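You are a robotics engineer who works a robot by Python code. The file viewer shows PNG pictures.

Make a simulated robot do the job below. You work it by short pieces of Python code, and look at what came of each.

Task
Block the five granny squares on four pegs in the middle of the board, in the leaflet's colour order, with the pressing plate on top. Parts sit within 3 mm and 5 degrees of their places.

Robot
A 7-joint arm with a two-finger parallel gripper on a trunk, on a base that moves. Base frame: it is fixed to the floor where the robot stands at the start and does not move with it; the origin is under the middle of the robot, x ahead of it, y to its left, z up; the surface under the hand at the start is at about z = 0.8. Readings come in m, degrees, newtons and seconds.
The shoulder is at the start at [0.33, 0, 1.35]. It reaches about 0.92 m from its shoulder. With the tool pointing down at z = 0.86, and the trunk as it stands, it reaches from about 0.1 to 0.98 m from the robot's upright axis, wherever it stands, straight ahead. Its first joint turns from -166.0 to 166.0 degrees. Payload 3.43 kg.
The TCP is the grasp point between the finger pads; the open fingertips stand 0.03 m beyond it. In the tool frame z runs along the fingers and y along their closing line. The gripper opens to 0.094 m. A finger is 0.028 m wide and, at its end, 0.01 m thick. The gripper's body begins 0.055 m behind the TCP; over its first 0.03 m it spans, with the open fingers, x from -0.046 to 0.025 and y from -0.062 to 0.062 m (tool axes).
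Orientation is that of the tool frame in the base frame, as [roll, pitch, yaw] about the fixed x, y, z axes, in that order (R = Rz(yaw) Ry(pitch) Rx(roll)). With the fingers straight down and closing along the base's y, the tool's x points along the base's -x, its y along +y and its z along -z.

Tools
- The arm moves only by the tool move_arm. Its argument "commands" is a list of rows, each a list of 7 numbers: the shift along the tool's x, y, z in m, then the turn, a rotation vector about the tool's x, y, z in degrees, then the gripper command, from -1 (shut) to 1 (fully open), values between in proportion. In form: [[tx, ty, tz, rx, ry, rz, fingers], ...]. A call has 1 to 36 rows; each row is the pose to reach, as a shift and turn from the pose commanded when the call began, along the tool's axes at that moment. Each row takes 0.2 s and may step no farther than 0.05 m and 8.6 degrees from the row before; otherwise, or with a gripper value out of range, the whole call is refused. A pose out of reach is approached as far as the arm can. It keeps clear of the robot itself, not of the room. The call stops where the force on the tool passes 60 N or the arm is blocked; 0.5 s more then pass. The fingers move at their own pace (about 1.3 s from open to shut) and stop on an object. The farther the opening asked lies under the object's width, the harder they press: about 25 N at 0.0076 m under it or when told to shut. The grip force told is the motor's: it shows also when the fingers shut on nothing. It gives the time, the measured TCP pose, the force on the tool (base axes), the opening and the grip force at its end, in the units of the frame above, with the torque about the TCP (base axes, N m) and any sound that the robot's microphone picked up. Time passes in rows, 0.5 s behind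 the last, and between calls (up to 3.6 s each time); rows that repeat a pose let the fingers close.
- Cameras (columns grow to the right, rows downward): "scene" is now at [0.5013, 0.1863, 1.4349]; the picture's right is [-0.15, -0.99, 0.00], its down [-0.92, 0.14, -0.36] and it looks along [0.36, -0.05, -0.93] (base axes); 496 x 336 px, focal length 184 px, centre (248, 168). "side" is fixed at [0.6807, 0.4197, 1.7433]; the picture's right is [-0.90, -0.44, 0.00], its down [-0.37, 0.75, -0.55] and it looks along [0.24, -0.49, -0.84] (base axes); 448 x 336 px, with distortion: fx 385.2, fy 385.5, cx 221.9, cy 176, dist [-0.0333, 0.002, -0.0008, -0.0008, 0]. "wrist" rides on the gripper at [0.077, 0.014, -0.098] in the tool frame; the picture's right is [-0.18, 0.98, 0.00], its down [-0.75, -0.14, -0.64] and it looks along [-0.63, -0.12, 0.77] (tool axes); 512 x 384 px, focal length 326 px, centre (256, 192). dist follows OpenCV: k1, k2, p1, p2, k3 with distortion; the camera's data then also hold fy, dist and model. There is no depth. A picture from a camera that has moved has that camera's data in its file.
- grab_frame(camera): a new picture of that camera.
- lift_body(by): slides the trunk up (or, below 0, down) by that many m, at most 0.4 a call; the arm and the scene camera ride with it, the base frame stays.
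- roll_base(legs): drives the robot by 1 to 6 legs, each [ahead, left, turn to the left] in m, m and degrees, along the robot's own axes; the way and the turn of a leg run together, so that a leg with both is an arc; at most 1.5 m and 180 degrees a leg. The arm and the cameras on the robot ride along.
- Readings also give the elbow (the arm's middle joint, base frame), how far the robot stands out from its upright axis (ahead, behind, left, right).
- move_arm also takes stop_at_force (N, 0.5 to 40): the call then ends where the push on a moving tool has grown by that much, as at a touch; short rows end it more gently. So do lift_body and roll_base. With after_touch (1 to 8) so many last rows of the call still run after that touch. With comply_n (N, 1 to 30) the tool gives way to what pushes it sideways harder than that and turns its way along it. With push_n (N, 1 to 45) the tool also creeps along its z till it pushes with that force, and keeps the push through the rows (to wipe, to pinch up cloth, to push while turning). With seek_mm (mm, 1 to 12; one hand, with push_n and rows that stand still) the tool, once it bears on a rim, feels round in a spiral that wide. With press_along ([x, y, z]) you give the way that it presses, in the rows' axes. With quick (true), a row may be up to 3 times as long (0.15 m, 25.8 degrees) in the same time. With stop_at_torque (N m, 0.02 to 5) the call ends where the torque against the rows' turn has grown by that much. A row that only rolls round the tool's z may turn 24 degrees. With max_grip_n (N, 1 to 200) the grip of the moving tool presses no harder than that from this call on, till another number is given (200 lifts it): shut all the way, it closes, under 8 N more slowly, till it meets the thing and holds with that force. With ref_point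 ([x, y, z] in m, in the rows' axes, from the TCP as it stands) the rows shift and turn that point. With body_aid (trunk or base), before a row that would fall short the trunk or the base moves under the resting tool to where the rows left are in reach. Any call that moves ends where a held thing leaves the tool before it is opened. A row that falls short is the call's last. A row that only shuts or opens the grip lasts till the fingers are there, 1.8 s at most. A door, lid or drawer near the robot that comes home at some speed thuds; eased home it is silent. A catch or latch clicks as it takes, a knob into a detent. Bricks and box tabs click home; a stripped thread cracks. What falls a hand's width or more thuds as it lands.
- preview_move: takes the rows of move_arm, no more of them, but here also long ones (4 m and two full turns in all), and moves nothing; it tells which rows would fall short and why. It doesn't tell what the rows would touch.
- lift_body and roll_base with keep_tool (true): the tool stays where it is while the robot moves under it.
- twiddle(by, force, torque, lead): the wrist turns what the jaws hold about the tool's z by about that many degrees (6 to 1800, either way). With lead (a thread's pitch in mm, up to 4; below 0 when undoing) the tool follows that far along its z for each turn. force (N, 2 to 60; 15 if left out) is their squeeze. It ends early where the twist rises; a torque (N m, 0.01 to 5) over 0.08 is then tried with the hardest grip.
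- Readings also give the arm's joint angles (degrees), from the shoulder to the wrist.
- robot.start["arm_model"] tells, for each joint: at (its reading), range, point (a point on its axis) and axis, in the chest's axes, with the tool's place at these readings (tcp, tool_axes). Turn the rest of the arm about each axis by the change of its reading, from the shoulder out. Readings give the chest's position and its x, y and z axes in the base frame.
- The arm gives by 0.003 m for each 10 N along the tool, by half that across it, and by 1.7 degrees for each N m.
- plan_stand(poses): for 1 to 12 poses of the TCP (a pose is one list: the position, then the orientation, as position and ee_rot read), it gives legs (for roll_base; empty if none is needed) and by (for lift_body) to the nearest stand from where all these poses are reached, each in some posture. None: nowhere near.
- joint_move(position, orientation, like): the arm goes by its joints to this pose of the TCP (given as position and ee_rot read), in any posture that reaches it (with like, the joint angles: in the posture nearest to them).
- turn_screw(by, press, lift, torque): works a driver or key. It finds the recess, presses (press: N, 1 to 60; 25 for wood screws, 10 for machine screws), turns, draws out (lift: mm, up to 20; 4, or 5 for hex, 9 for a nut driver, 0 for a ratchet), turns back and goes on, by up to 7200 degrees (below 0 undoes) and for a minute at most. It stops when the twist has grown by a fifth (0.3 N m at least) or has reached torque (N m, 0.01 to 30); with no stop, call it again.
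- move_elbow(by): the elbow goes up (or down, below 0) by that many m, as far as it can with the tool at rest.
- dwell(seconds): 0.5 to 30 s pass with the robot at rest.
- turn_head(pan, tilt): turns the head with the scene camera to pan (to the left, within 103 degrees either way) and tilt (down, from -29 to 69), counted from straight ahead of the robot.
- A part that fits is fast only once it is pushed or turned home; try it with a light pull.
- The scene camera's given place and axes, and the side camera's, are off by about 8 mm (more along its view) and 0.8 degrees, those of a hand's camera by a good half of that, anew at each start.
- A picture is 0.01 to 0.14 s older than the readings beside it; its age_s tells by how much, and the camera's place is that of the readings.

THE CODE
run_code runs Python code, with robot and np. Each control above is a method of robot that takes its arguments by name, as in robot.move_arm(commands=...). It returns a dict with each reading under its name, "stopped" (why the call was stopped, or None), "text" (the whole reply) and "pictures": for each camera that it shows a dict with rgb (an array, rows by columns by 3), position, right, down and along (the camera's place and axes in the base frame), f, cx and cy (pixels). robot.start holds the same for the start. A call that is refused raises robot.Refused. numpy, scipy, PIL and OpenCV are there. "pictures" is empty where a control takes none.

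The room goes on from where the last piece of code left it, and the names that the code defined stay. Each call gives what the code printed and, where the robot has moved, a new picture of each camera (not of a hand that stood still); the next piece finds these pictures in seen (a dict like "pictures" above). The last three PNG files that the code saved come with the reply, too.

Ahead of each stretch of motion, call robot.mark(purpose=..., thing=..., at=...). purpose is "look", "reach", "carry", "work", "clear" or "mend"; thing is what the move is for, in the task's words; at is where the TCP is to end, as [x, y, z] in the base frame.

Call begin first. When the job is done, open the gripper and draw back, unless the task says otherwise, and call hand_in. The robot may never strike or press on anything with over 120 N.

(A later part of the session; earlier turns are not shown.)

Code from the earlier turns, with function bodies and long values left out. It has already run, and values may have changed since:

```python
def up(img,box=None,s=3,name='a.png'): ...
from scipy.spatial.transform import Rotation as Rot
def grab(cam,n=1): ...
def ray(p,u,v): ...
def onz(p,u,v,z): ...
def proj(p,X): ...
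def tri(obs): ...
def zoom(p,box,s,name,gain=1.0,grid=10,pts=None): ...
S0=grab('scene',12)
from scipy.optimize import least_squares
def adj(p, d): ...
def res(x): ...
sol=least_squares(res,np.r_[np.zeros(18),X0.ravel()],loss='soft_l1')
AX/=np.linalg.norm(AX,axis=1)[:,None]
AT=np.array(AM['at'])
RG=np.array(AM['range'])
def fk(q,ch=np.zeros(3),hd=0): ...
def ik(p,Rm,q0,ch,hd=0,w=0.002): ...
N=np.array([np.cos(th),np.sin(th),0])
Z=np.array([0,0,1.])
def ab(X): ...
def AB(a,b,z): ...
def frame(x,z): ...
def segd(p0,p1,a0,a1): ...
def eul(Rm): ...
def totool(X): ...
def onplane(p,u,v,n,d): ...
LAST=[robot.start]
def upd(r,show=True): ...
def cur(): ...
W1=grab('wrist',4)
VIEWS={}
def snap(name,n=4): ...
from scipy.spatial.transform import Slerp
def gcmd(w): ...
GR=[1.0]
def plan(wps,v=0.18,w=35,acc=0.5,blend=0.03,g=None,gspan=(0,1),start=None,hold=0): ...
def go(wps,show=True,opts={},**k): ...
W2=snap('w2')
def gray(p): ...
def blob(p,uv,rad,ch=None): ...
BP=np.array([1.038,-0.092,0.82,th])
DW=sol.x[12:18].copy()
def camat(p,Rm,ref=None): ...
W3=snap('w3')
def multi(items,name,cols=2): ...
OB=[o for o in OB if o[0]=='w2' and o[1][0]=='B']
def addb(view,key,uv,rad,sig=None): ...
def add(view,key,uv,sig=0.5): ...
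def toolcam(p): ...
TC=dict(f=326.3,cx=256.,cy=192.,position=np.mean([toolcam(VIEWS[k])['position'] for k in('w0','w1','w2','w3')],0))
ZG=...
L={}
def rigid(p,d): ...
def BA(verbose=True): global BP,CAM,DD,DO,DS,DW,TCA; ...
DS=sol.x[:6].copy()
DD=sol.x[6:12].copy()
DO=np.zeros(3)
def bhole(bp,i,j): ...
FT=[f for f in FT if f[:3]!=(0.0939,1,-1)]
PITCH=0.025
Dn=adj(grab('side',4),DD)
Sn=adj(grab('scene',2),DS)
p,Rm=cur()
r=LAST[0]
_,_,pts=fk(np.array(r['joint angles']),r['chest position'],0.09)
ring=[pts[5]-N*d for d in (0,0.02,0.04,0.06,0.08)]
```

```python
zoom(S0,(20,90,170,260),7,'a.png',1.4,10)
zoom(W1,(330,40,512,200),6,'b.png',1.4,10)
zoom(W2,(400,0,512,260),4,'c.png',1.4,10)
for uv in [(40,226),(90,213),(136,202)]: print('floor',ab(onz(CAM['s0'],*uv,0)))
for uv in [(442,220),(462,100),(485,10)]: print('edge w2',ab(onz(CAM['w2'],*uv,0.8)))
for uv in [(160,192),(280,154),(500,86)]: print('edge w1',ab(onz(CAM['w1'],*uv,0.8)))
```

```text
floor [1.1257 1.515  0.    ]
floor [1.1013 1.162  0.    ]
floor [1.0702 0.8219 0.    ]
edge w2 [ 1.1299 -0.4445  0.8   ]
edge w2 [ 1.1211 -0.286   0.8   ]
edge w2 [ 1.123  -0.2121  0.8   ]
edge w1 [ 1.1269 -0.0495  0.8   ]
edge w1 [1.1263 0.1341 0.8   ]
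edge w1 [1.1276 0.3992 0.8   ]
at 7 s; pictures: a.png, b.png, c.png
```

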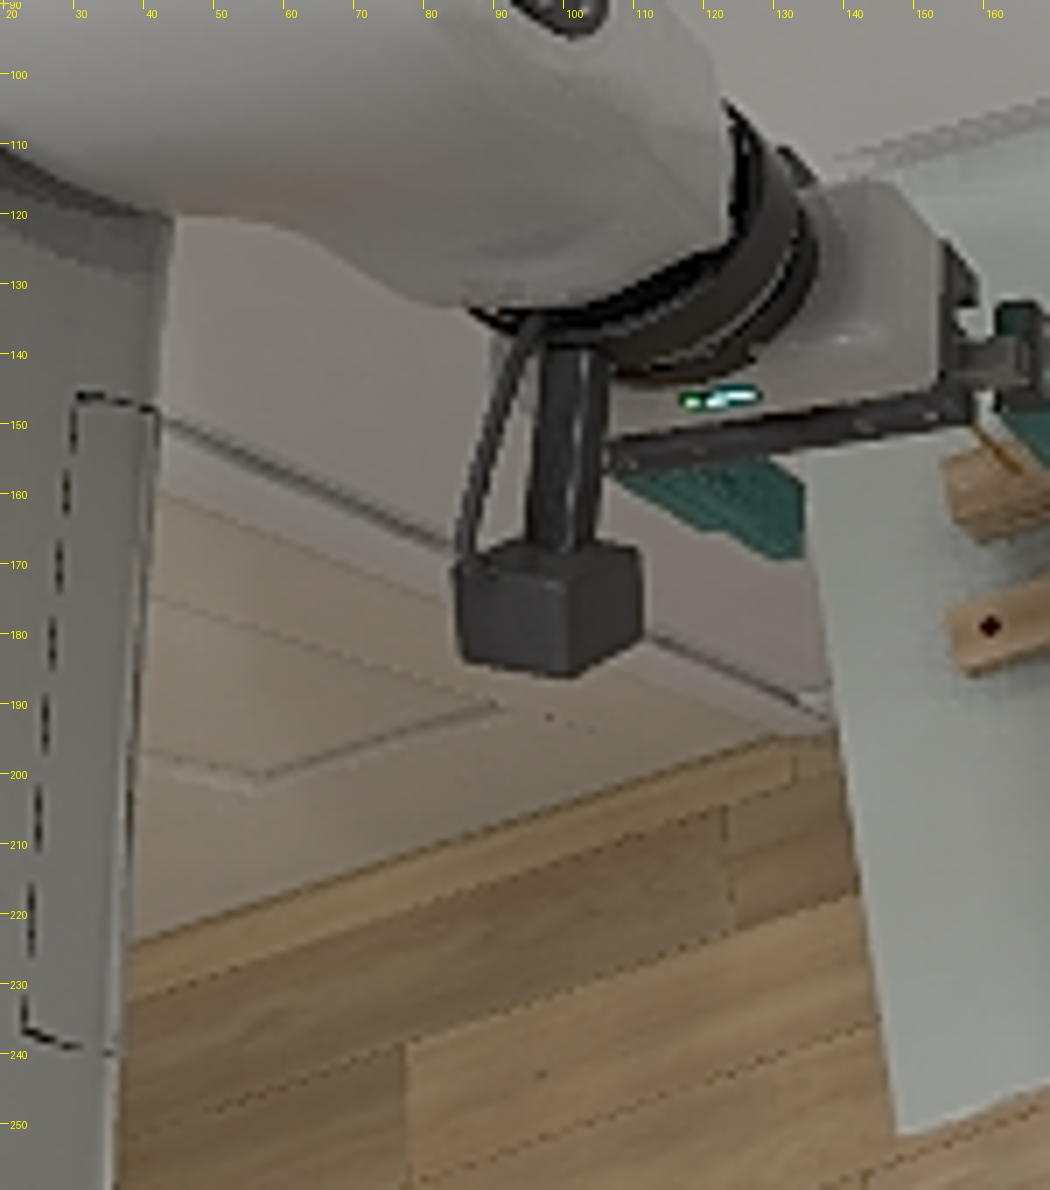

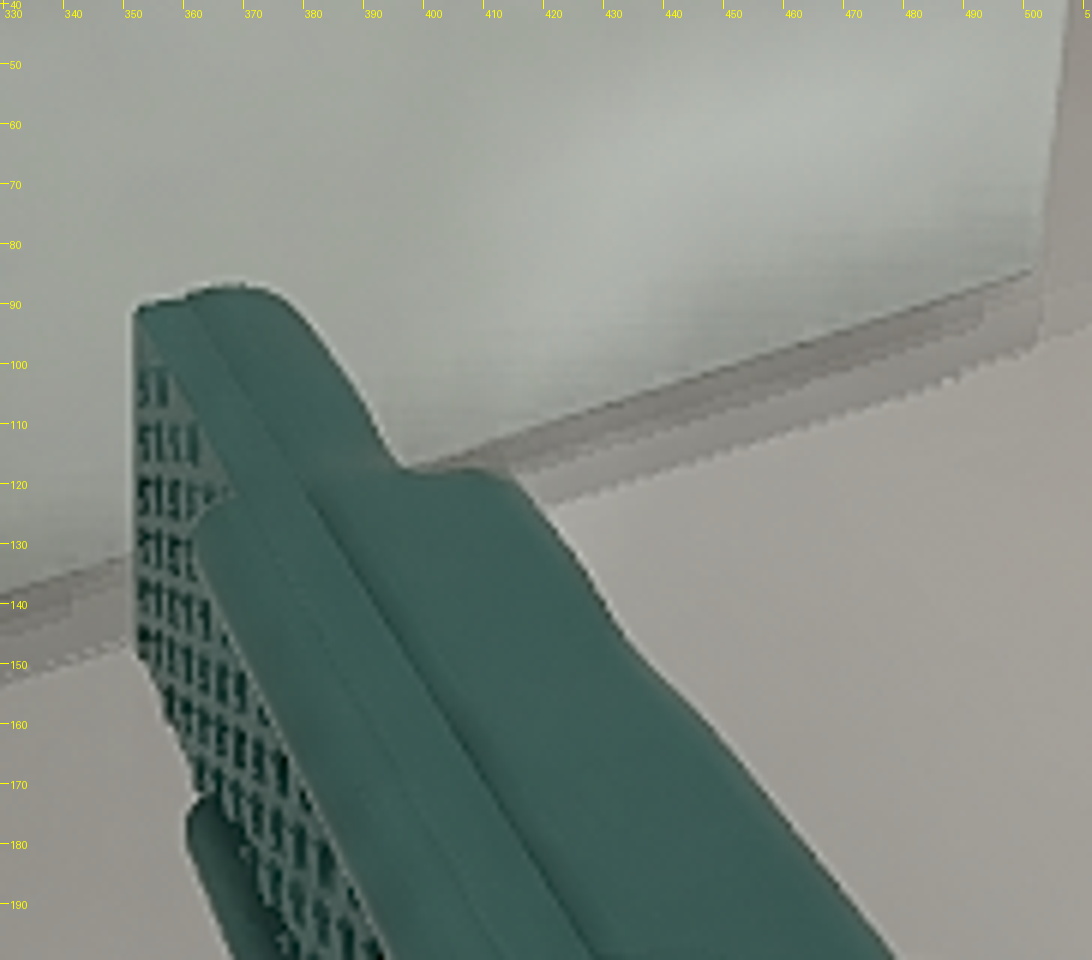

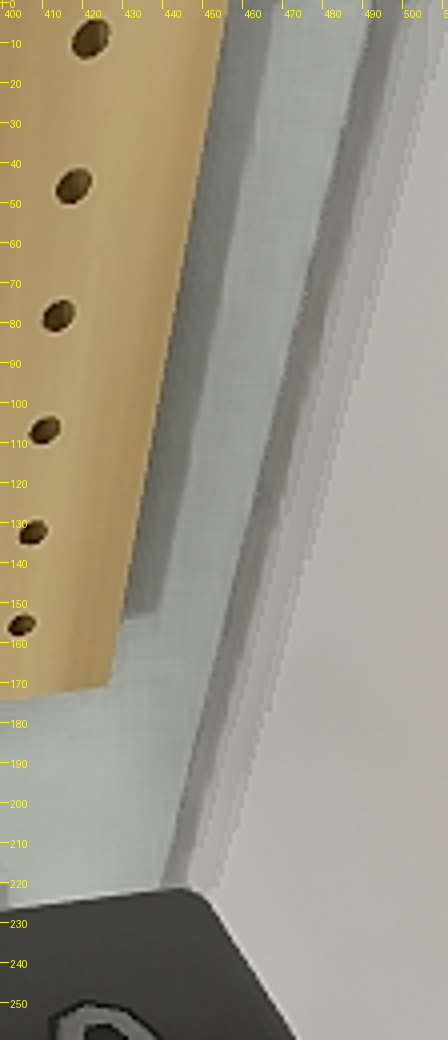

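```python
th=np.radians(10.0);N=np.array([np.cos(th),np.sin(th),0]);B=np.array([-np.sin(th),np.cos(th),0])
Rpeg=frame(B,-Z);Rsq=frame(-N,-Z)
for uv in [(38,224),(127,195)]: print('door foot',ab(onz(CAM['s0'],*uv,0)))
def line2(c,uv):
    o,d=ray(c,*uv);o=ab(o);d=ab(d);return o[[0,2]],d[[0,2]]/np.linalg.norm(d[[0,2]])
for nm,ls in {'strip outer':[('w1',(425,123)),('w1',(280,166)),('w2',(510,22)),('w2',(454,219)),('s0',(250,81.5)),('s1',(230,128))],'table edge':[('w1',(425,110)),('w1',(280,154.5)),('w2',(492,0)),('w2',(440,220)),('s0',(250,84.5)),('s1',(230,132))]}.items():
    A=np.zeros((2,2));b=np.zeros(2);Ls=[line2(CAM[v],uv) for v,uv in ls]
    for o,d in Ls: M=np.eye(2)-np.outer(d,d);A+=M;b+=M@o
    X=np.linalg.solve(A,b);print(nm,X,[round(float(np.cross(np.r_[d,0],np.r_[X-o,0])[2]),4) for o,d in Ls])
def axes(q,hd=0.09):
    Rm=Rot.from_euler('z',hd,degrees=True).as_matrix();out=[]
    for i in range(7):
        out.append(Rm@AX[i]);Rm=Rm@Rot.from_rotvec(AX[i]*np.radians(q[i]-AT[i])).as_matrix()
    return np.array(out)
def hull(q,ch):
    # outline points of the wrist housing and of the forearm link beside it
    p,Rm,pts=fk(q,ch,0.09);ax=axes(q);w=pts[5];a6=ax[5];a5=ax[4];n=np.cross(a5,a6);P=[]
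    for off in (0.040,-0.035,-0.100):
        for t in np.linspace(0,2*np.pi,16,endpoint=False): P.append(w+a6*off+0.043*(np.cos(t)*a5+np.sin(t)*n))
    for off in (-0.035,-0.105):
        for s in(-.035,.035): P.append(w+a6*off-a5*0.17+s*n)
    return np.array(P)
q=np.array(LAST[0]['joint angles']);CH=np.array(LAST[0]['chest position'])
zoom(Dn,(170,30,340,200),7,'a.png',1.3,10,proj(Dn,hull(q,CH)))
for nm,p in [('peg1',AB(0.83,-0.333,0.90)),('FR',bhole(BP,4,1)+0.085*Z),('FL',bhole(BP,4,4)+0.085*Z),('NR',bhole(BP,1,1)+0.085*Z)]:
    q,e=ik(p,Rpeg,q,CH);h=hull(q,CH);print(nm,ab(p),np.round(q),'elbow',ab(fk(q,CH)[2][3]),'max a',(h@N).max(),'min a',(h@N).min())
```

```text
door foot [1.1513 1.5257 0.    ]
door foot [1.153  0.8778 0.    ]
strip outer [1.1361 0.8114] [-0.0029, -0.001, -0.0001, 0.0009, 0.0007, 0.0024]
table edge [1.1189 0.8118] [-0.0023, -0.0008, 0.0001, -0.0001, 0.0003, 0.0028]
peg1 [ 0.83  -0.333  0.9  ] [-43.  58. 105. 107. -55. -87.  11.] elbow [ 0.802  -0.0052  1.1449] max a 0.9366209134633016 min a 0.7829393805181869
FR [ 1.0401 -0.2997  0.9089] [-34.  64.  91.  68. -66. -80.  43.] elbow [ 0.8434 -0.0441  1.1872] max a 1.1423374179670822 min a 0.9474828880140219
FL [ 1.0401 -0.2247  0.9089] [-44.  65.  94.  73. -66. -80.  48.] elbow [0.8209 0.0116 1.188 ] max a 1.138327533091912 min a 0.933907106051786
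NR [ 0.9651 -0.2997  0.9089] [-41.  62.  96.  86. -62. -83.  32.] elbow [ 0.8208 -0.0075  1.1715] max a 1.0728450643248812 min a 0.9036690017688791
at 7 s; pictures: a.png
```

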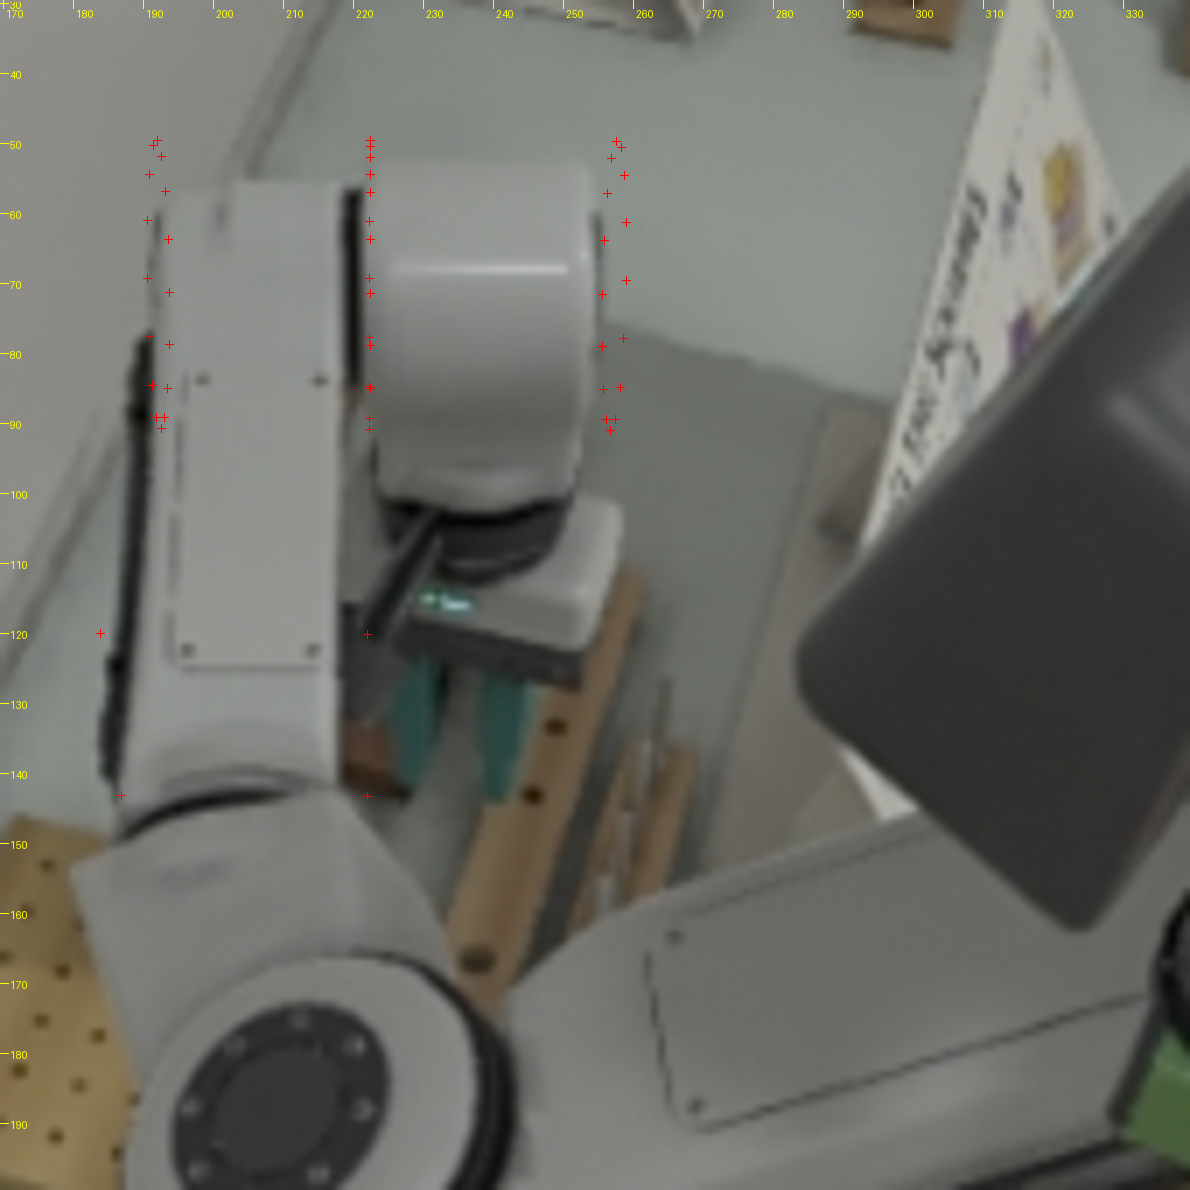

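```python
def ike(p,Rm,q0,ch,ez):
    def f(q):
        a,b,pts=fk(q,ch,0.09)
        return np.r_[(a-p)*100,Rot.from_matrix(b@Rm.T).as_rotvec()*30,(pts[3][2]-ez)*5]
    s=least_squares(f,np.clip(q0,RG[:,0]+1.1,RG[:,1]-1.1),bounds=(RG[:,0]+1,RG[:,1]-1))
    return s.x,np.linalg.norm(s.fun[:6])
q0=np.array(LAST[0]['joint angles'])
for nm,p,Rm in [('peg1',AB(0.83,-0.333,0.90),Rpeg),('peg4',AB(0.83,-0.44,0.90),Rpeg),('FR',bhole(BP,4,1)+0.085*Z,Rpeg),('FL',bhole(BP,4,4)+0.085*Z,Rpeg),('FRup',bhole(BP,4,1)+0.12*Z,Rpeg)]:
    q=q0.copy()
    for ez in (1.2,1.25,1.3,1.33,1.36,1.39):
        q,e=ike(p,Rm,q,CH,ez);h=hull(q,CH);print(nm,ez,np.round(q),round(e,3),'elbow',np.round(ab(fk(q,CH)[2][3]),3),'max a %.3f min a %.3f'%((h@N).max(),(h@N).min()))
Rh=frame(-N,-B-0.14*Z);q=np.array([-55,35,75,45,-125,-83,28.])
for ez in (1.0,1.03,1.06,1.1,1.13):
    q,e=ike(AB(1.003,-0.2,0.875),Rh,q,CH,ez);h=hull(q,CH);print('horiz',ez,np.round(q),round(e,3),'elbow',np.round(ab(fk(q,CH)[2][3]),3),'max a %.3f min z %.3f'%((h@N).max(),h[:,2].min()))
```

```text
peg1 1.2 [-38.  68. 112. 106. -62. -76.   4.] 0.0 elbow [ 0.84  -0.017  1.2  ] max a 0.933 min a 0.787
peg1 1.25 [-32.  77. 119. 106. -68. -66.  -1.] 0.0 elbow [ 0.867 -0.039  1.25 ] max a 0.939 min a 0.789
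peg1 1.3 [-26.  86. 127. 105. -74. -55.  -6.] 0.0 elbow [ 0.886 -0.073  1.3  ] max a 0.951 min a 0.786
peg1 1.33 [-21.  91. 133. 105. -78. -48.  -8.] 0.0 elbow [ 0.893 -0.1    1.33 ] max a 0.956 min a 0.784
peg1 1.36 [-15.  96. 140. 105. -82. -40. -11.] 0.0 elbow [ 0.896 -0.134  1.36 ] max a 0.958 min a 0.783
peg1 1.39 [-10. 100. 146. 105. -85. -34. -12.] 0.002 elbow [ 0.894 -0.164  1.381] max a 0.958 min a 0.782
peg4 1.2 [-19.  68. 107.  94. -66. -76.  -1.] 0.0 elbow [ 0.864 -0.126  1.2  ] max a 0.937 min a 0.790
peg4 1.25 [-15.  77. 116.  93. -74. -66.  -5.] 0.0 elbow [ 0.882 -0.148  1.25 ] max a 0.948 min a 0.787
peg4 1.3 [ -9.  86. 126.  93. -83. -54.  -7.] 0.0 elbow [ 0.891 -0.181  1.3  ] max a 0.954 min a 0.785
peg4 1.33 [ -5.  91. 133.  93. -89. -47.  -8.] 0.0 elbow [ 0.89  -0.207  1.33 ] max a 0.955 min a 0.784
peg4 1.36 [  1.  96. 142.  93. -97. -38.  -7.] 0.0 elbow [ 0.884 -0.238  1.36 ] max a 0.951 min a 0.785
peg4 1.39 [   4.   98.  146.   93. -101.  -34.   -6.] 0.004 elbow [ 0.879 -0.254  1.373] max a 0.948 min a 0.786
FR 1.2 [-33.  67.  95.  68. -70. -77.  42.] 0.0 elbow [ 0.85  -0.044  1.2  ] max a 1.143 min a 0.950
FR 1.25 [-30.  76. 110.  67. -85. -66.  40.] 0.0 elbow [ 0.87  -0.052  1.25 ] max a 1.145 min a 0.959
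FR 1.3 [ -25.   86.  127.   68. -102.  -54.   40.] 0.0 elbow [ 0.886 -0.075  1.3  ] max a 1.144 min a 0.964
FR 1.33 [ -21.   91.  139.   68. -114.  -46.   43.] 0.0 elbow [ 0.892 -0.098  1.33 ] max a 1.143 min a 0.965
FR 1.36 [ -18.   94.  146.   69. -123.  -42.   46.] 0.004 elbow [ 0.895 -0.114  1.346] max a 1.140 min a 0.964
FR 1.39 [ -18.   94.  146.   69. -123.  -42.   46.] 0.012 elbow [ 0.895 -0.114  1.346] max a 1.140 min a 0.964
FL 1.2 [-43.  67.  97.  72. -70. -77.  47.] 0.0 elbow [0.827 0.012 1.2  ] max a 1.139 min a 0.936
FL 1.25 [-40.  76. 111.  72. -83. -66.  45.] 0.0 elbow [0.849 0.007 1.25 ] max a 1.141 min a 0.946
FL 1.3 [-35.  86. 126.  72. -98. -55.  45.] 0.0 elbow [ 0.869 -0.013  1.3  ] max a 1.141 min a 0.953
FL 1.33 [ -31.   91.  136.   72. -109.  -47.   47.] 0.0 elbow [ 0.879 -0.034  1.33 ] max a 1.140 min a 0.956
FL 1.36 [ -27.   95.  146.   73. -120.  -40.   51.] 0.002 elbow [ 0.885 -0.057  1.353] max a 1.137 min a 0.957
FL 1.39 [ -27.   95.  146.   73. -120.  -40.   51.] 0.01 elbow [ 0.885 -0.057  1.353] max a 1.137 min a 0.957
FRup 1.2 [-35.  66.  89.  72. -67. -84.  42.] 0.0 elbow [ 0.847 -0.037  1.2  ] max a 1.143 min a 0.952
FRup 1.25 [-33.  76. 103.  71. -80. -73.  39.] 0.0 elbow [ 0.866 -0.038  1.25 ] max a 1.145 min a 0.960
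FRup 1.3 [-29.  85. 118.  71. -94. -62.  38.] 0.0 elbow [ 0.881 -0.054  1.3  ] max a 1.145 min a 0.965
FRup 1.33 [ -26.   90.  127.   71. -104.  -55.   39.] 0.0 elbow [ 0.888 -0.07   1.33 ] max a 1.144 min a 0.966
FRup 1.36 [ -22.   96.  138.   72. -116.  -47.   42.] 0.0 elbow [ 0.892 -0.093  1.36 ] max a 1.143 min a 0.966
FRup 1.39 [ -18.   99.  146.   73. -125.  -42.   46.] 0.003 elbow [ 0.893 -0.111  1.378] max a 1.141 min a 0.964
horiz 1.0 [ -23.   26.  -15.   37.  -64. -106.   32.] 0.009 elbow [ 0.714 -0.091  1.034] max a 1.060 min z 0.796
horiz 1.03 [ -23.   26.  -15.   37.  -64. -106.   32.] 0.001 elbow [ 0.714 -0.091  1.034] max a 1.060 min z 0.796
horiz 1.06 [ -56.   38.   84.   39. -134.  -83.   35.] 0.0 elbow [ 0.71  -0.002  1.06 ] max a 1.061 min z 0.797
horiz 1.1 [ -58.   48.  113.   45. -163.  -74.   43.] 0.002 elbow [0.727 0.031 1.091] max a 1.062 min z 0.801
horiz 1.13 [ -58.   48.  114.   45. -163.  -74.   43.] 0.007 elbow [0.727 0.031 1.091] max a 1.062 min z 0.801
at 7 s; pictures: none, as the robot has not moved
```

```python
def Rz(d): return Rot.from_euler('z',d,degrees=True).as_matrix()
def Rtilt(t,yaw=0):
    t=np.radians(t);return Rz(yaw)@frame(B,-Z*np.cos(t)-B*np.sin(t))
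def hull(q,ch):
    p,Rm,pts=fk(q,ch,0.09);ax=axes(q);w=pts[5];a6=ax[5];a5=ax[4];n=np.cross(a5,a6);P=[]
    for off in (0.038,-0.035,-0.100):
        for t in np.linspace(0,2*np.pi,16,endpoint=False): P.append(w+a6*off+0.039*(np.cos(t)*a5+np.sin(t)*n))
    for off in (-0.035,-0.105):
        for s in(-.035,.035): P.append(w+a6*off-a5*0.17+s*n)
    return np.array(P)
q=q0.copy()
for t in (15,20):
  for nm,p,Rm in [('peg1',AB(0.83,-0.333,0.90),Rtilt(t)),('peg4',AB(0.83,-0.44,0.90),Rtilt(t))]+[(n_+str(y),bhole(BP,4,j)+0.085*Z,Rtilt(t,y)) for n_,j in(('FR',1),('FL',4)) for y in (0,30,45)]:
    q,e=ike(p,Rm,q,CH,1.18);h=hull(q,CH);print(t,nm,np.round(q),round(e,3),'elbow',np.round(ab(fk(q,CH)[2][3]),3),'max a %.3f min a %.3f'%((h@N).max(),(h@N).min()))
print('flipped')
for ch in (CH,CH-0.06*Z):
  q=np.array([-100,60,100,120,125,85,-30.])
  for nm,p,Rm in [('rack',AB(0.715,0.05,0.92),frame(N,-Z)),('rackB',AB(0.715,-0.07,0.92),frame(N,-Z)),('rackup',AB(0.715,-0.01,1.0),frame(N,-Z)),('mid',AB(0.87,-0.1,1.0),frame(N,-B-Z)),('horiz hi',AB(1.003,-0.2,0.92),frame(N,-B)),('horiz',AB(1.003,-0.2,0.86),frame(N,-B-0.14*Z)),('plate',AB(0.96,0.02,0.85),frame(N,-Z)),('plate on',AB(1.003,-0.26,0.89),frame(N,-Z))]:
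    q,e=ik(p,Rm,q,ch,0.09);h=hull(q,ch);print(nm,np.round(q),round(e,3),'elbow',np.round(ab(fk(q,ch)[2][3]),3),'max a %.3f min z %.3f'%((h@N).max(),h[:,2].min()))
```

```text
15 peg1 [-49.  65. 114. 110. -61. -64.  12.] 0.0 elbow [0.8   0.039 1.18 ] max a 0.936 min a 0.785
15 peg4 [-30.  65. 108. 100. -62. -64.   3.] 0.0 elbow [ 0.846 -0.067  1.18 ] max a 0.932 min a 0.790
15 FR0 [-41.  63.  94.  70. -78. -68.  51.] 0.0 elbow [ 0.826 -0.007  1.18 ] max a 1.134 min a 0.931
15 FR30 [-43.  63.  96.  77. -68. -65.  13.] 0.0 elbow [0.82  0.004 1.18 ] max a 1.113 min a 0.921
15 FR45 [-43.  63.  96.  79. -63. -65.  -6.] 0.0 elbow [0.82  0.004 1.18 ] max a 1.104 min a 0.919
15 FL0 [-50.  63.  96.  73. -79. -69.  58.] 0.0 elbow [0.799 0.041 1.18 ] max a 1.127 min a 0.915
15 FL30 [-53.  64.  97.  79. -70. -65.  21.] 0.0 elbow [0.79  0.053 1.18 ] max a 1.107 min a 0.902
15 FL45 [-53.  64.  97.  82. -65. -65.   2.] 0.0 elbow [0.789 0.054 1.18 ] max a 1.099 min a 0.900
20 peg1 [-52.  65. 115. 110. -63. -58.  15.] 0.0 elbow [0.79  0.053 1.18 ] max a 0.937 min a 0.783
20 peg4 [-32.  65. 110. 101. -62. -58.   4.] 0.0 elbow [ 0.842 -0.051  1.18 ] max a 0.933 min a 0.789
20 FR0 [-43.  63.  97.  70. -83. -63.  54.] 0.0 elbow [0.821 0.003 1.18 ] max a 1.130 min a 0.925
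20 FR30 [-46.  64.  98.  79. -70. -59.  14.] 0.0 elbow [0.813 0.018 1.18 ] max a 1.104 min a 0.912
20 FR45 [-45.  64.  98.  82. -62. -60.  -7.] 0.0 elbow [0.813 0.017 1.18 ] max a 1.093 min a 0.910
20 FL0 [-52.  64.  98.  72. -85. -65.  62.] 0.0 elbow [0.793 0.049 1.18 ] max a 1.122 min a 0.909
20 FL30 [-55.  64. 100.  81. -73. -59.  23.] 0.0 elbow [0.781 0.065 1.18 ] max a 1.098 min a 0.891
20 FL45 [-56.  64. 100.  84. -65. -59.   2.] 0.0 elbow [0.78  0.067 1.18 ] max a 1.087 min a 0.888
flipped
rack [-127.   67.  132.  141.  137.   85.  -35.] 0.001 elbow [0.397 0.163 1.18 ] max a 0.769 min z 1.086
rackB [-137.   41.  146.  146.  157.  109.  -33.] 0.496 elbow [0.407 0.043 1.049] max a 0.773 min z 1.034
rackup [-128.   46.  119.  146.  135.  114.  -31.] 4.689 elbow [0.433 0.093 1.077] max a 0.804 min z 1.079
mid [-105.   35.   89.  126.   96.  100.  -32.] 0.001 elbow [0.542 0.07  1.045] max a 0.923 min z 1.059
horiz hi [-61.  32.  60.  67.  62.  88.   5.] 0.003 elbow [0.683 0.001 1.046] max a 1.050 min z 0.879
horiz [-56.  34.  61.  58.  67.  85.  12.] 0.0 elbow [ 0.701 -0.006  1.052] max a 1.061 min z 0.842
plate [-84.  37.  91.  98. 143.  96. -21.] 0.002 elbow [0.621 0.059 1.052] max a 1.010 min z 1.003
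plate on [-44.  39.  82.  97. 141. 100. -55.] 0.001 elbow [ 0.741 -0.044  1.064] max a 1.056 min z 1.030
rack [-138.   45.  118.  146.  137.  114.  -19.] 0.681 elbow [0.395 0.072 1.013] max a 0.769 min z 1.020
rackB [-128.   40.  134.  146.  148.  114.  -36.] 5.135 elbow [0.444 0.06  0.987] max a 0.803 min z 0.987
rackup [-115.   56.  101.  146.  111.  114.  -41.] 7.629 elbow [0.48  0.159 1.077] max a 0.840 min z 1.085
mid [-101.   43.   84.  131.   87.   97.  -41.] 0.0 elbow [0.556 0.111 1.02 ] max a 0.924 min z 1.049
horiz hi [-67.  32.  63.  81.  62.  85.  -6.] 0.002 elbow [0.666 0.016 0.985] max a 1.045 min z 0.878
horiz [-65.  33.  66.  75.  68.  83.  -1.] 0.0 elbow [0.674 0.013 0.987] max a 1.042 min z 0.845
plate [-85.  46.  94. 106. 133.  98. -30.] 0.001 elbow [0.629 0.104 1.032] max a 1.012 min z 0.995
plate on [-45.  47.  85. 105. 131. 104. -62.] 0.001 elbow [ 0.769 -0.016  1.04 ] max a 1.055 min z 1.020
at 7 s; pictures: none, as the robot has not moved
```

```python
TCn=dict(TC)
def campose(p):
    # tool pose from a wrist picture's (nominal) camera data
    Mc=np.c_[p['right'],p['down'],p['along']];Mt=np.c_[TC['right'],TC['down'],TC['along']]
    Rm=Rot.from_matrix(Mc@np.linalg.inv(Mt)).as_matrix()
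    return np.array(p['position'])-Rm@TC['position'],Rm
EST=[None]
def reading():
    r=LAST[0];return np.array(r['position']),Rot.from_euler('xyz',r['ee_rot'],degrees=True).as_matrix()
def fkpose():
    r=LAST[0];c=np.array(r['chest axes']);p,Rm,_=fk(np.array(r['joint angles']),r['chest position'],np.degrees(np.arctan2(c[0][1],c[0][0])) if False else 0.09);return p,Rm
def mix(ps,w):
    w=np.array(w,float)/sum(w);return sum(a*p[0] for a,p in zip(w,ps)),Rot.from_matrix(np.array([p[1] for p in ps])).mean(weights=w).as_matrix()
EST[0]=mix([reading(),campose(W3)],[1,1])
def cur(): return EST[0]
def go(wps,show=True,opts={},**k):
    rows,world=plan(wps,**k)
    r=robot.move_arm(commands=rows,**opts);GR[0]=rows[-1][6];upd(r,show)
    m=reading()
    if r['stopped'] or np.linalg.norm(m[0]-world[-1][0])>0.004: EST[0]=m;print('  !! off by',m[0]-world[-1][0],r['text'][:400])
    else: EST[0]=mix([world[-1],m],[3,1])
    return r
def snap(name,n=4):
    p=grab('wrist',n);p['tp'],p['tR']=campose(p);p['open']=LAST[0]['opening'];VIEWS[name]=p
    print(name,'cam-est',np.round(1000*ab(p['tp']-cur()[0]),1),'read-est',np.round(1000*ab(reading()[0]-cur()[0]),1),'fk-est',np.round(1000*ab(fkpose()[0]-cur()[0]),1),'rot',np.round(np.degrees(Rot.from_matrix(p['tR']@cur()[1].T).as_rotvec()),2))
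    return p
RP=Rtilt(15);GPO=np.array([0,0,0.018])
def atgp(X,Rm): return (X-Rm@GPO,Rm)
pg=(L['hole1']+L['peg1'])/2;pg[2]=0.918
wp=[atgp(pg,RP)]
robot.mark(purpose='reach',thing='first peg',at=list(map(float,wp[0][0])))
go(wp,v=0.12,g=gcmd(0.02))
W4=snap('w4');c=adj(W4,DW)
zoom(W4,(150,0,350,230),5,'a.png',1.5,10,proj(c,np.array([L[k] for k in('peg1','peg2','hole1','hole2','screw','holdc','bc')])))
```

```text
t 9.0 abz [ 0.8301 -0.3279  0.9346] rot [179.6, 15.0, 99.8] F [0.6, 0.4, -0.2] T [-0.01, 0.0, -0.01] open 0.0202 grip 0.1 q [-55.4, 56.8, 104.3, 114.4, -58.5, -77.7, 17.8] elbow [0.764 0.047 1.139] stopped None
w4 cam-est [ 2.2  0.3 -0.8] read-est [ 0.6  1.  -0.6] fk-est [1.4 0.8 0.3] rot [-0.04 -0.34 -0.03]
at 9 s; pictures: scene, wrist, side, a.png
```

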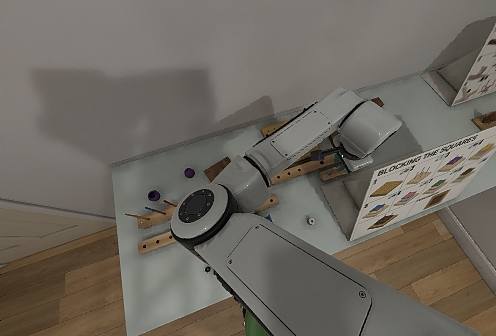

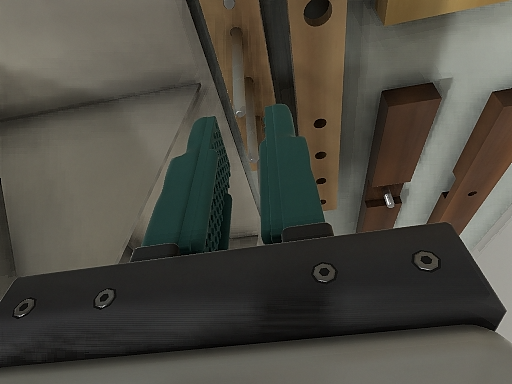

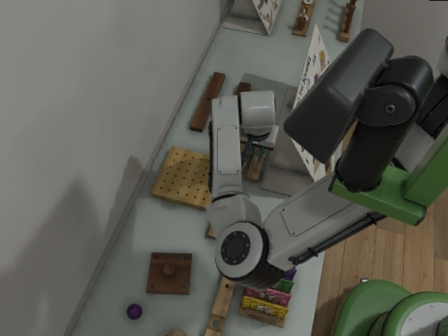

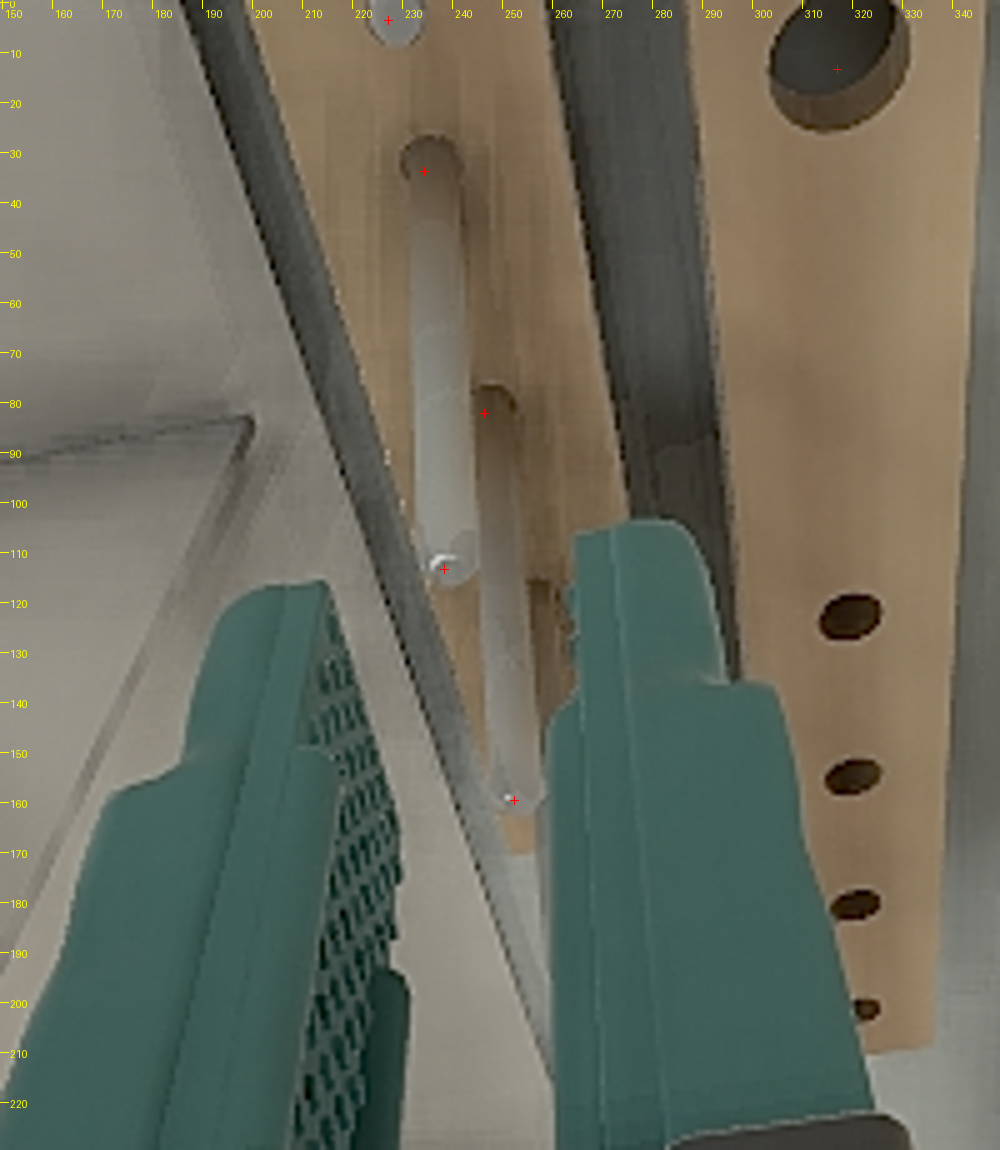

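```python
add('w4','hole1',(236,32.5),.5);add('w4','hole2',(247.8,81),.6);add('w4','peg1',(238.8,111.5),.6);add('w4','peg2',(252.5,158),.6);add('w4','bc',(317.5,10.3),.6);add('w4','screw',(228.3,2.5),.7)
addb('w4','b5',(319.7,122.8),5.3);addb('w4','b6',(320,154.7),4.5);addb('w4','b7',(320.7,180.3),4);add('w4','hole3',(257.5,119),1)
add('w4','supp',(200,84),.8);add('w3','supp',(150,116),1)
BA()
def truepose(c):
    Mc=np.c_[c['right'],c['down'],c['along']];Mt=np.c_[TCA['right'],TCA['down'],TCA['along']]
    Rm=Rot.from_matrix(Mc@np.linalg.inv(Mt)).as_matrix()
    return np.array(c['position'])-Rm@TCA['position'],Rm
tp,tR=truepose(CAM['w4']);print('gp now',ab(tp+tR@GPO),'rot err',np.degrees(Rot.from_matrix(tR@RP.T).as_rotvec()),'est',ab(cur()[0]+cur()[1]@GPO))
for k in ['peg1','hole1','peg2','hole2','screw']: print(k,ab(L[k]))
```

```text
cost 29.682540508070606 450 
DW [ 0.0044  0.0012 -0.0018 -0.0051  0.0032  0.0064] [0.0003 0.0007 0.001  0.0019 0.0019 0.0018] 
DS [0.004  0.0012 0.0031 0.0004 0.0078 0.0165] DD [-0.     -0.0002  0.0051  0.0015 -0.0007 -0.0046] DO [-0.0005 -0.0003  0.0001] 
board [ 1.0028 -0.262   0.8234] 10.0278952675865 [0.0005 0.0007 0.0012 0.0023] finger [0.0138 0.001  0.0302]
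w0 [ 0.     -0.0005  0.      0.0011  0.0002  0.0004]
w1 [ 0.0001  0.0004  0.     -0.0009 -0.0001  0.0002]
w2 [-0.0003  0.0004 -0.0001 -0.0007 -0.0004 -0.0004]
w3 [ 0.0005 -0.0009 -0.      0.001   0.0008  0.0002]
w4 [-0.0001  0.0004  0.0001 -0.0008 -0.0001  0.0001]
  big d0 peg1 [-0.1606  0.9361]
  big s0 LFB [-0.9161 -0.1216]
  big s1 p3 [-0.0188  1.0774]
  big w2 holdc [-0.2734  1.0356]
gp now [ 0.8316 -0.3336  0.9174] rot err [-0.0708 -0.4359 -0.0595] est [ 0.8295 -0.3336  0.9178]
peg1 [ 0.8297 -0.3333  0.8906]
hole1 [ 0.83   -0.3337  0.8201]
peg2 [ 0.8297 -0.368   0.8906]
hole2 [ 0.8301 -0.3689  0.8201]
screw [ 0.83   -0.3159  0.8201]
at 9 s; pictures: none, as the robot has not moved
```

```python
EST[0]=(tp,tR)
pg=(L['hole1']+L['peg1'])/2;pg[2]=0.879
wp=[atgp(pg,RP)]
robot.mark(purpose='reach',thing='first peg',at=list(map(float,wp[0][0])))
def gog(wps,gend,nhold=1,**k):
    rows,world=plan(wps,**k);rows+= [rows[-1][:6]+[gend]]*nhold
    r=robot.move_arm(commands=rows);GR[0]=gend;upd(r)
    m=reading()
    if r['stopped'] or np.linalg.norm(m[0]-world[-1][0])>0.004: EST[0]=m;print('  !! off by',m[0]-world[-1][0],r['text'][:400])
    else: EST[0]=mix([world[-1],m],[4,1])
    return r
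gog(wp,-1.0,2,v=0.07)
W5=snap('w5');c=adj(W5,DW)
zoom(W5,(170,0,370,200),5,'a.png',1.5,10,proj(c,np.array([L[k] for k in('peg1','peg2','hole1','hole2','screw','bc','b5')])))
```

```text
t 11.4 abz [ 0.8283 -0.3282  0.8977] rot [179.9, 14.8, 100.1] F [2.3, -0.1, 1.8] T [0.06, -0.16, 0.01] open 0.0047 grip 25.0 q [-56.3, 54.4, 107.9, 110.6, -55.7, -74.3, 19.9] elbow [0.753 0.046 1.124] stopped None
w5 cam-est [-0.8  1.4  0.7] read-est [-1.3  0.5  1.1] fk-est [-1.1  1.   1.1] rot [ 0.17 -0.09  0.05]
at 11 s; pictures: scene, wrist, side, a.png
```

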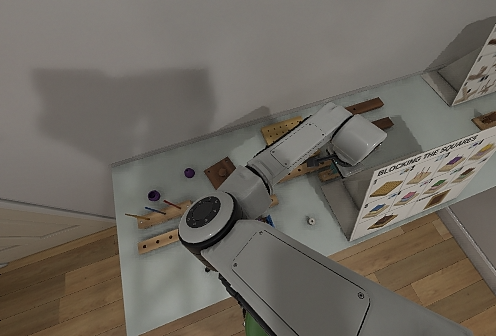

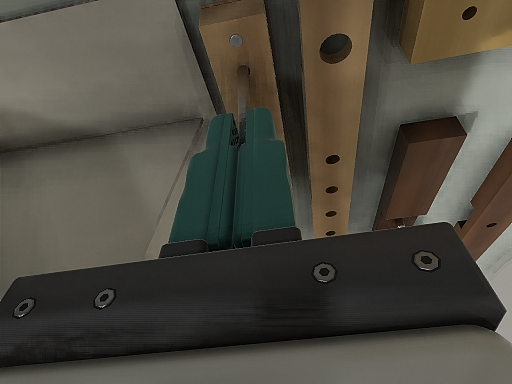

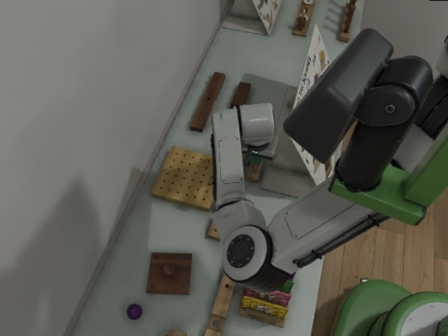

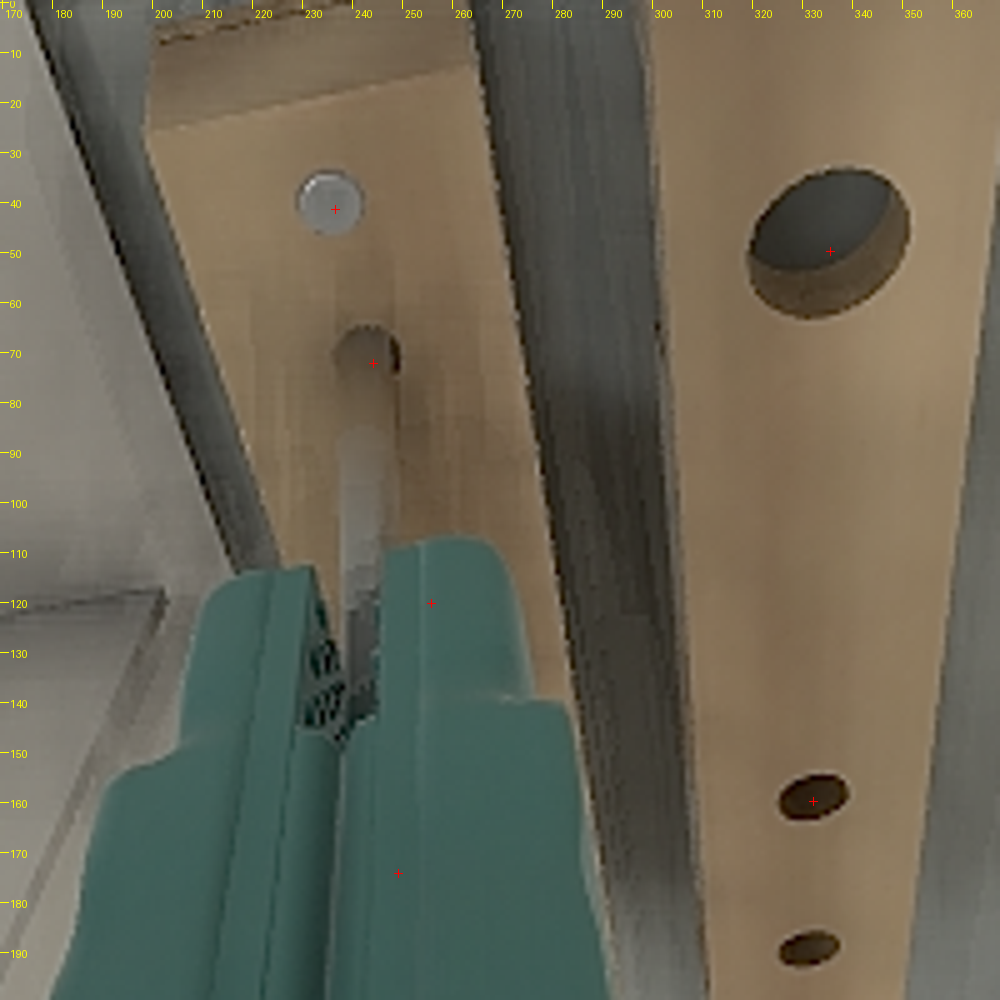

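```python
add('w5','hole1',(243,71),.5);add('w5','screw',(235.6,40),.5);add('w5','bc',(335.4,48.2),.6);addb('w5','b5',(332.3,158.8),5.5);addb('w5','b6',(331.3,189),4.5);addb('w5','b7',(330.5,213.5),4);add('w5','supp',(202.5,118),.8);add('w5','holdc',(198.8,25.8),.7)
addb('w5',('B',0,0),(469,13),6.5)
BA()
tp,tR=truepose(CAM['w5']);PH=tR.T@(L['hole1']-tp);PA=tR.T@(-Z);print('hole in tool',PH,'axis',PA,'rot err',np.degrees(Rot.from_matrix(tR@RP.T).as_rotvec()))
EST[0]=mix([(tp,tR),cur()],[1,1])
p0,R0=cur()
R1=Rtilt(15,45);PH1=PH.copy();PH1[1]=0
tgt=bhole(BP,4,1)+0.030*Z-R1@PH1
wp=[(p0+0.03*Z,R0),(p0+0.042*Z+0.02*N,R0),(tgt+0.012*Z-0.02*N,R1),(tgt,R1)]
rows,world=plan(wp,v=0.13,blend=0.012)
print(len(rows),robot.preview_move(commands=rows)['text'])
for p,Rm in world: print(ab(p+Rm@PH1))
```

```text
no blob w5 ('B', 0, 0)
cost 31.1315226061577 472 
DW [ 0.0045  0.0012 -0.0016 -0.0049  0.0029  0.0067] [0.0003 0.0007 0.001  0.0019 0.0019 0.0017] 
DS [0.004  0.0013 0.0034 0.0004 0.0078 0.0168] DD [-0.     -0.0002  0.0054  0.0013 -0.0006 -0.0043] DO [-0.0004 -0.0002  0.0001] 
board [ 1.0028 -0.2619  0.8231] 10.007195445356246 [0.0004 0.0007 0.0012 0.0022] finger [0.0138 0.001  0.0303]
w0 [ 0.0001 -0.0005  0.      0.0011  0.0003  0.0004]
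w1 [ 0.0002  0.0004  0.     -0.0009  0.0001  0.0002]
w2 [-0.0004  0.0003 -0.0001 -0.0007 -0.0005 -0.0004]
w3 [ 0.0004 -0.001  -0.0001  0.0012  0.0007  0.0001]
w4 [-0.0003  0.0002 -0.0001 -0.0006  0.0001 -0.0001]
w5 [ 0.0002  0.0002  0.0004 -0.0003 -0.0003  0.0003]
  big d0 peg1 [-0.1503  0.9284]
  big s0 LFB [-0.9114 -0.1154]
  big s1 p3 [-0.0166  1.076 ]
hole in tool [0.0143 0.0007 0.0767] axis [ 0.2559 -0.0025  0.9667] rot err [ 0.1939 -0.11    0.0485]
12 every row is in reach
[ 0.8293 -0.3342  0.8244]
[ 0.8295 -0.3342  0.8399]
[ 0.8426 -0.3341  0.857 ]
[ 0.8675 -0.3307  0.8616]
[ 0.8937 -0.3255  0.8622]
[ 0.9199 -0.3203  0.8628]
[ 0.946  -0.315   0.8634]
[ 0.9721 -0.3096  0.864 ]
[ 0.9981 -0.3041  0.8646]
[ 1.0222 -0.2998  0.8628]
[ 1.0358 -0.2994  0.8558]
[ 1.0403 -0.2994  0.8531]
at 11 s; pictures: scene, wrist, side
```

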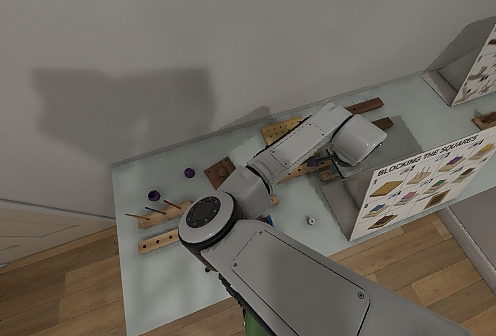

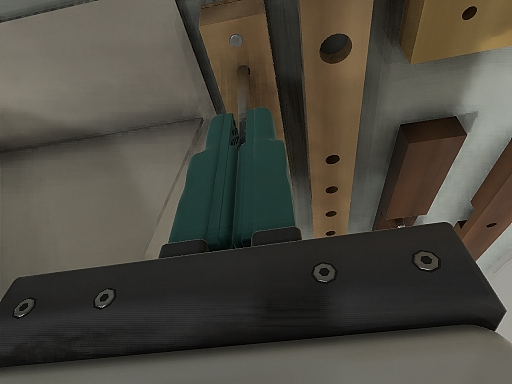

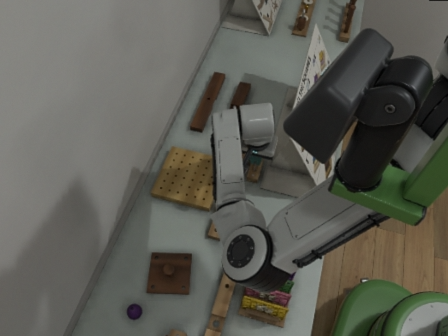

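```python
def plan(wps,v=0.18,w=35,acc=0.4,blend=0.2,g=None,gspan=(0,1),start=None,hold=0):
    """smooth rows through world waypoints (p,R[,speed[,gripper]]); blend: half width of the smoothing in s"""
    p0,R0=start if start is not None else cur()
    Ps=[p0]+[np.array(a[0],float) for a in wps];Rs=[R0]+[a[1] for a in wps]
    rr=Rot.from_matrix(np.array(Rs));T=[0]
    for i in range(1,len(Ps)):
        vi=wps[i-1][2] if len(wps[i-1])>2 and wps[i-1][2] else v
        T.append(T[-1]+max(np.linalg.norm(Ps[i]-Ps[i-1])/vi,np.degrees((rr[i]*rr[i-1].inv()).magnitude())/w,1e-3))
    T=np.array(T);s=np.linspace(0,T[-1],600)
    P=np.c_[[np.interp(s,T,np.array(Ps)[:,k]) for k in range(3)]].T
    Q=Slerp(T,rr)(s).as_quat()
    for i in range(1,len(Q)):
        if Q[i]@Q[i-1]<0: Q[i]*=-1
    k=int(min(blend/(s[1]-s[0]),250))
    if len(wps)>1 and k>0:
        def sm(A):
            E=np.r_[2*A[0]-A[k:0:-1],A,2*A[-1]-A[-2:-k-2:-1]]
            return np.c_[[np.convolve(E[:,j],np.ones(2*k+1)/(2*k+1),'valid') for j in range(A.shape[1])]].T
        P=sm(P);Q=sm(Q)
    ta=min(acc,T[-1]);n=max(2,int(np.ceil((T[-1]+ta)/0.2)));tt=np.arange(1,n+1)/n*(T[-1]+ta)
    u=np.where(tt<ta,tt**2/(2*ta),np.where(tt>T[-1],T[-1]-(T[-1]+ta-tt)**2/(2*ta),tt-ta/2))
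    rows=[];world=[];gg=GR[0]
    for i,ui in enumerate(u):
        p=np.array([np.interp(ui,s,P[:,k]) for k in range(3)]);q=np.array([np.interp(ui,s,Q[:,k]) for k in range(4)])
        Rm=Rot.from_quat(q).as_matrix();world.append((p,Rm))
        if g is not None and (i+1)/n>=gspan[0]: gg=g
        seg=min(int(np.searchsorted(T,ui-1e-9))-1,len(wps)-1)
        for a in wps[:max(seg,0)+1]:
            if len(a)>3: gg=a[3]
        rows.append([float(x) for x in np.r_[R0.T@(p-p0),np.degrees(Rot.from_matrix(R0.T@Rm).as_rotvec()),gg]])
    rows+=[rows[-1]]*hold
    return rows,world
wp=[(p0+0.034*Z,R0,0.045),(p0+0.046*Z+0.02*N,R0,0.1),(tgt+0.012*Z-0.03*N,R1),(tgt,R1,0.08)]
rows,world=plan(wp,v=0.15)
print(np.array([ab(p+Rm@PH1) for p,Rm in world]))
robot.mark(purpose='carry',thing='first peg to the far right middle hole of the board',at=list(map(float,tgt)))
go(wp,v=0.15)
W6=snap('w6');c=adj(W6,DW)
zoom(W6,(100,0,400,200),4.5,'a.png',1.3,10,proj(c,np.array([bhole(BP,i,j) for i in range(6) for j in range(6)]+[W6['tp']+W6['tR']@(PH1+PA*d) for d in(0,0.015)])))
```

```text
[[ 0.8293 -0.3342  0.8213]
 [ 0.8293 -0.3342  0.8275]
 [ 0.8293 -0.3342  0.8362]
 [ 0.8293 -0.3342  0.8448]
 [ 0.8339 -0.3342  0.8538]
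 [ 0.8477 -0.3333  0.8617]
 [ 0.8692 -0.3301  0.8651]
 [ 0.8933 -0.3251  0.8652]
 [ 0.9174 -0.3199  0.8652]
 [ 0.9415 -0.3147  0.8651]
 [ 0.9656 -0.3094  0.8651]
 [ 0.9896 -0.3041  0.8651]
 [ 1.0104 -0.3005  0.8632]
 [ 1.0265 -0.2994  0.8586]
 [ 1.0368 -0.2994  0.8545]
 [ 1.0403 -0.2994  0.8531]]
t 14.9 abz [ 1.0334 -0.2957  0.9306] rot [-179.7, 14.8, 144.9] F [-0.6, 0.2, 0.3] T [0.02, 0.01, 0.02] open 0.0047 grip 24.7 q [-45.3, 55.4, 84.2, 84.0, -54.9, -76.6, -1.5] elbow [0.793 0.004 1.14 ] stopped None
w6 cam-est [-1.4  0.1 -0.5] read-est [-1.9 -0.5 -0.2] fk-est [-1.3  0.7  0.2] rot [-0.09  0.23 -0.  ]
at 15 s; pictures: scene, wrist, side, a.png
```

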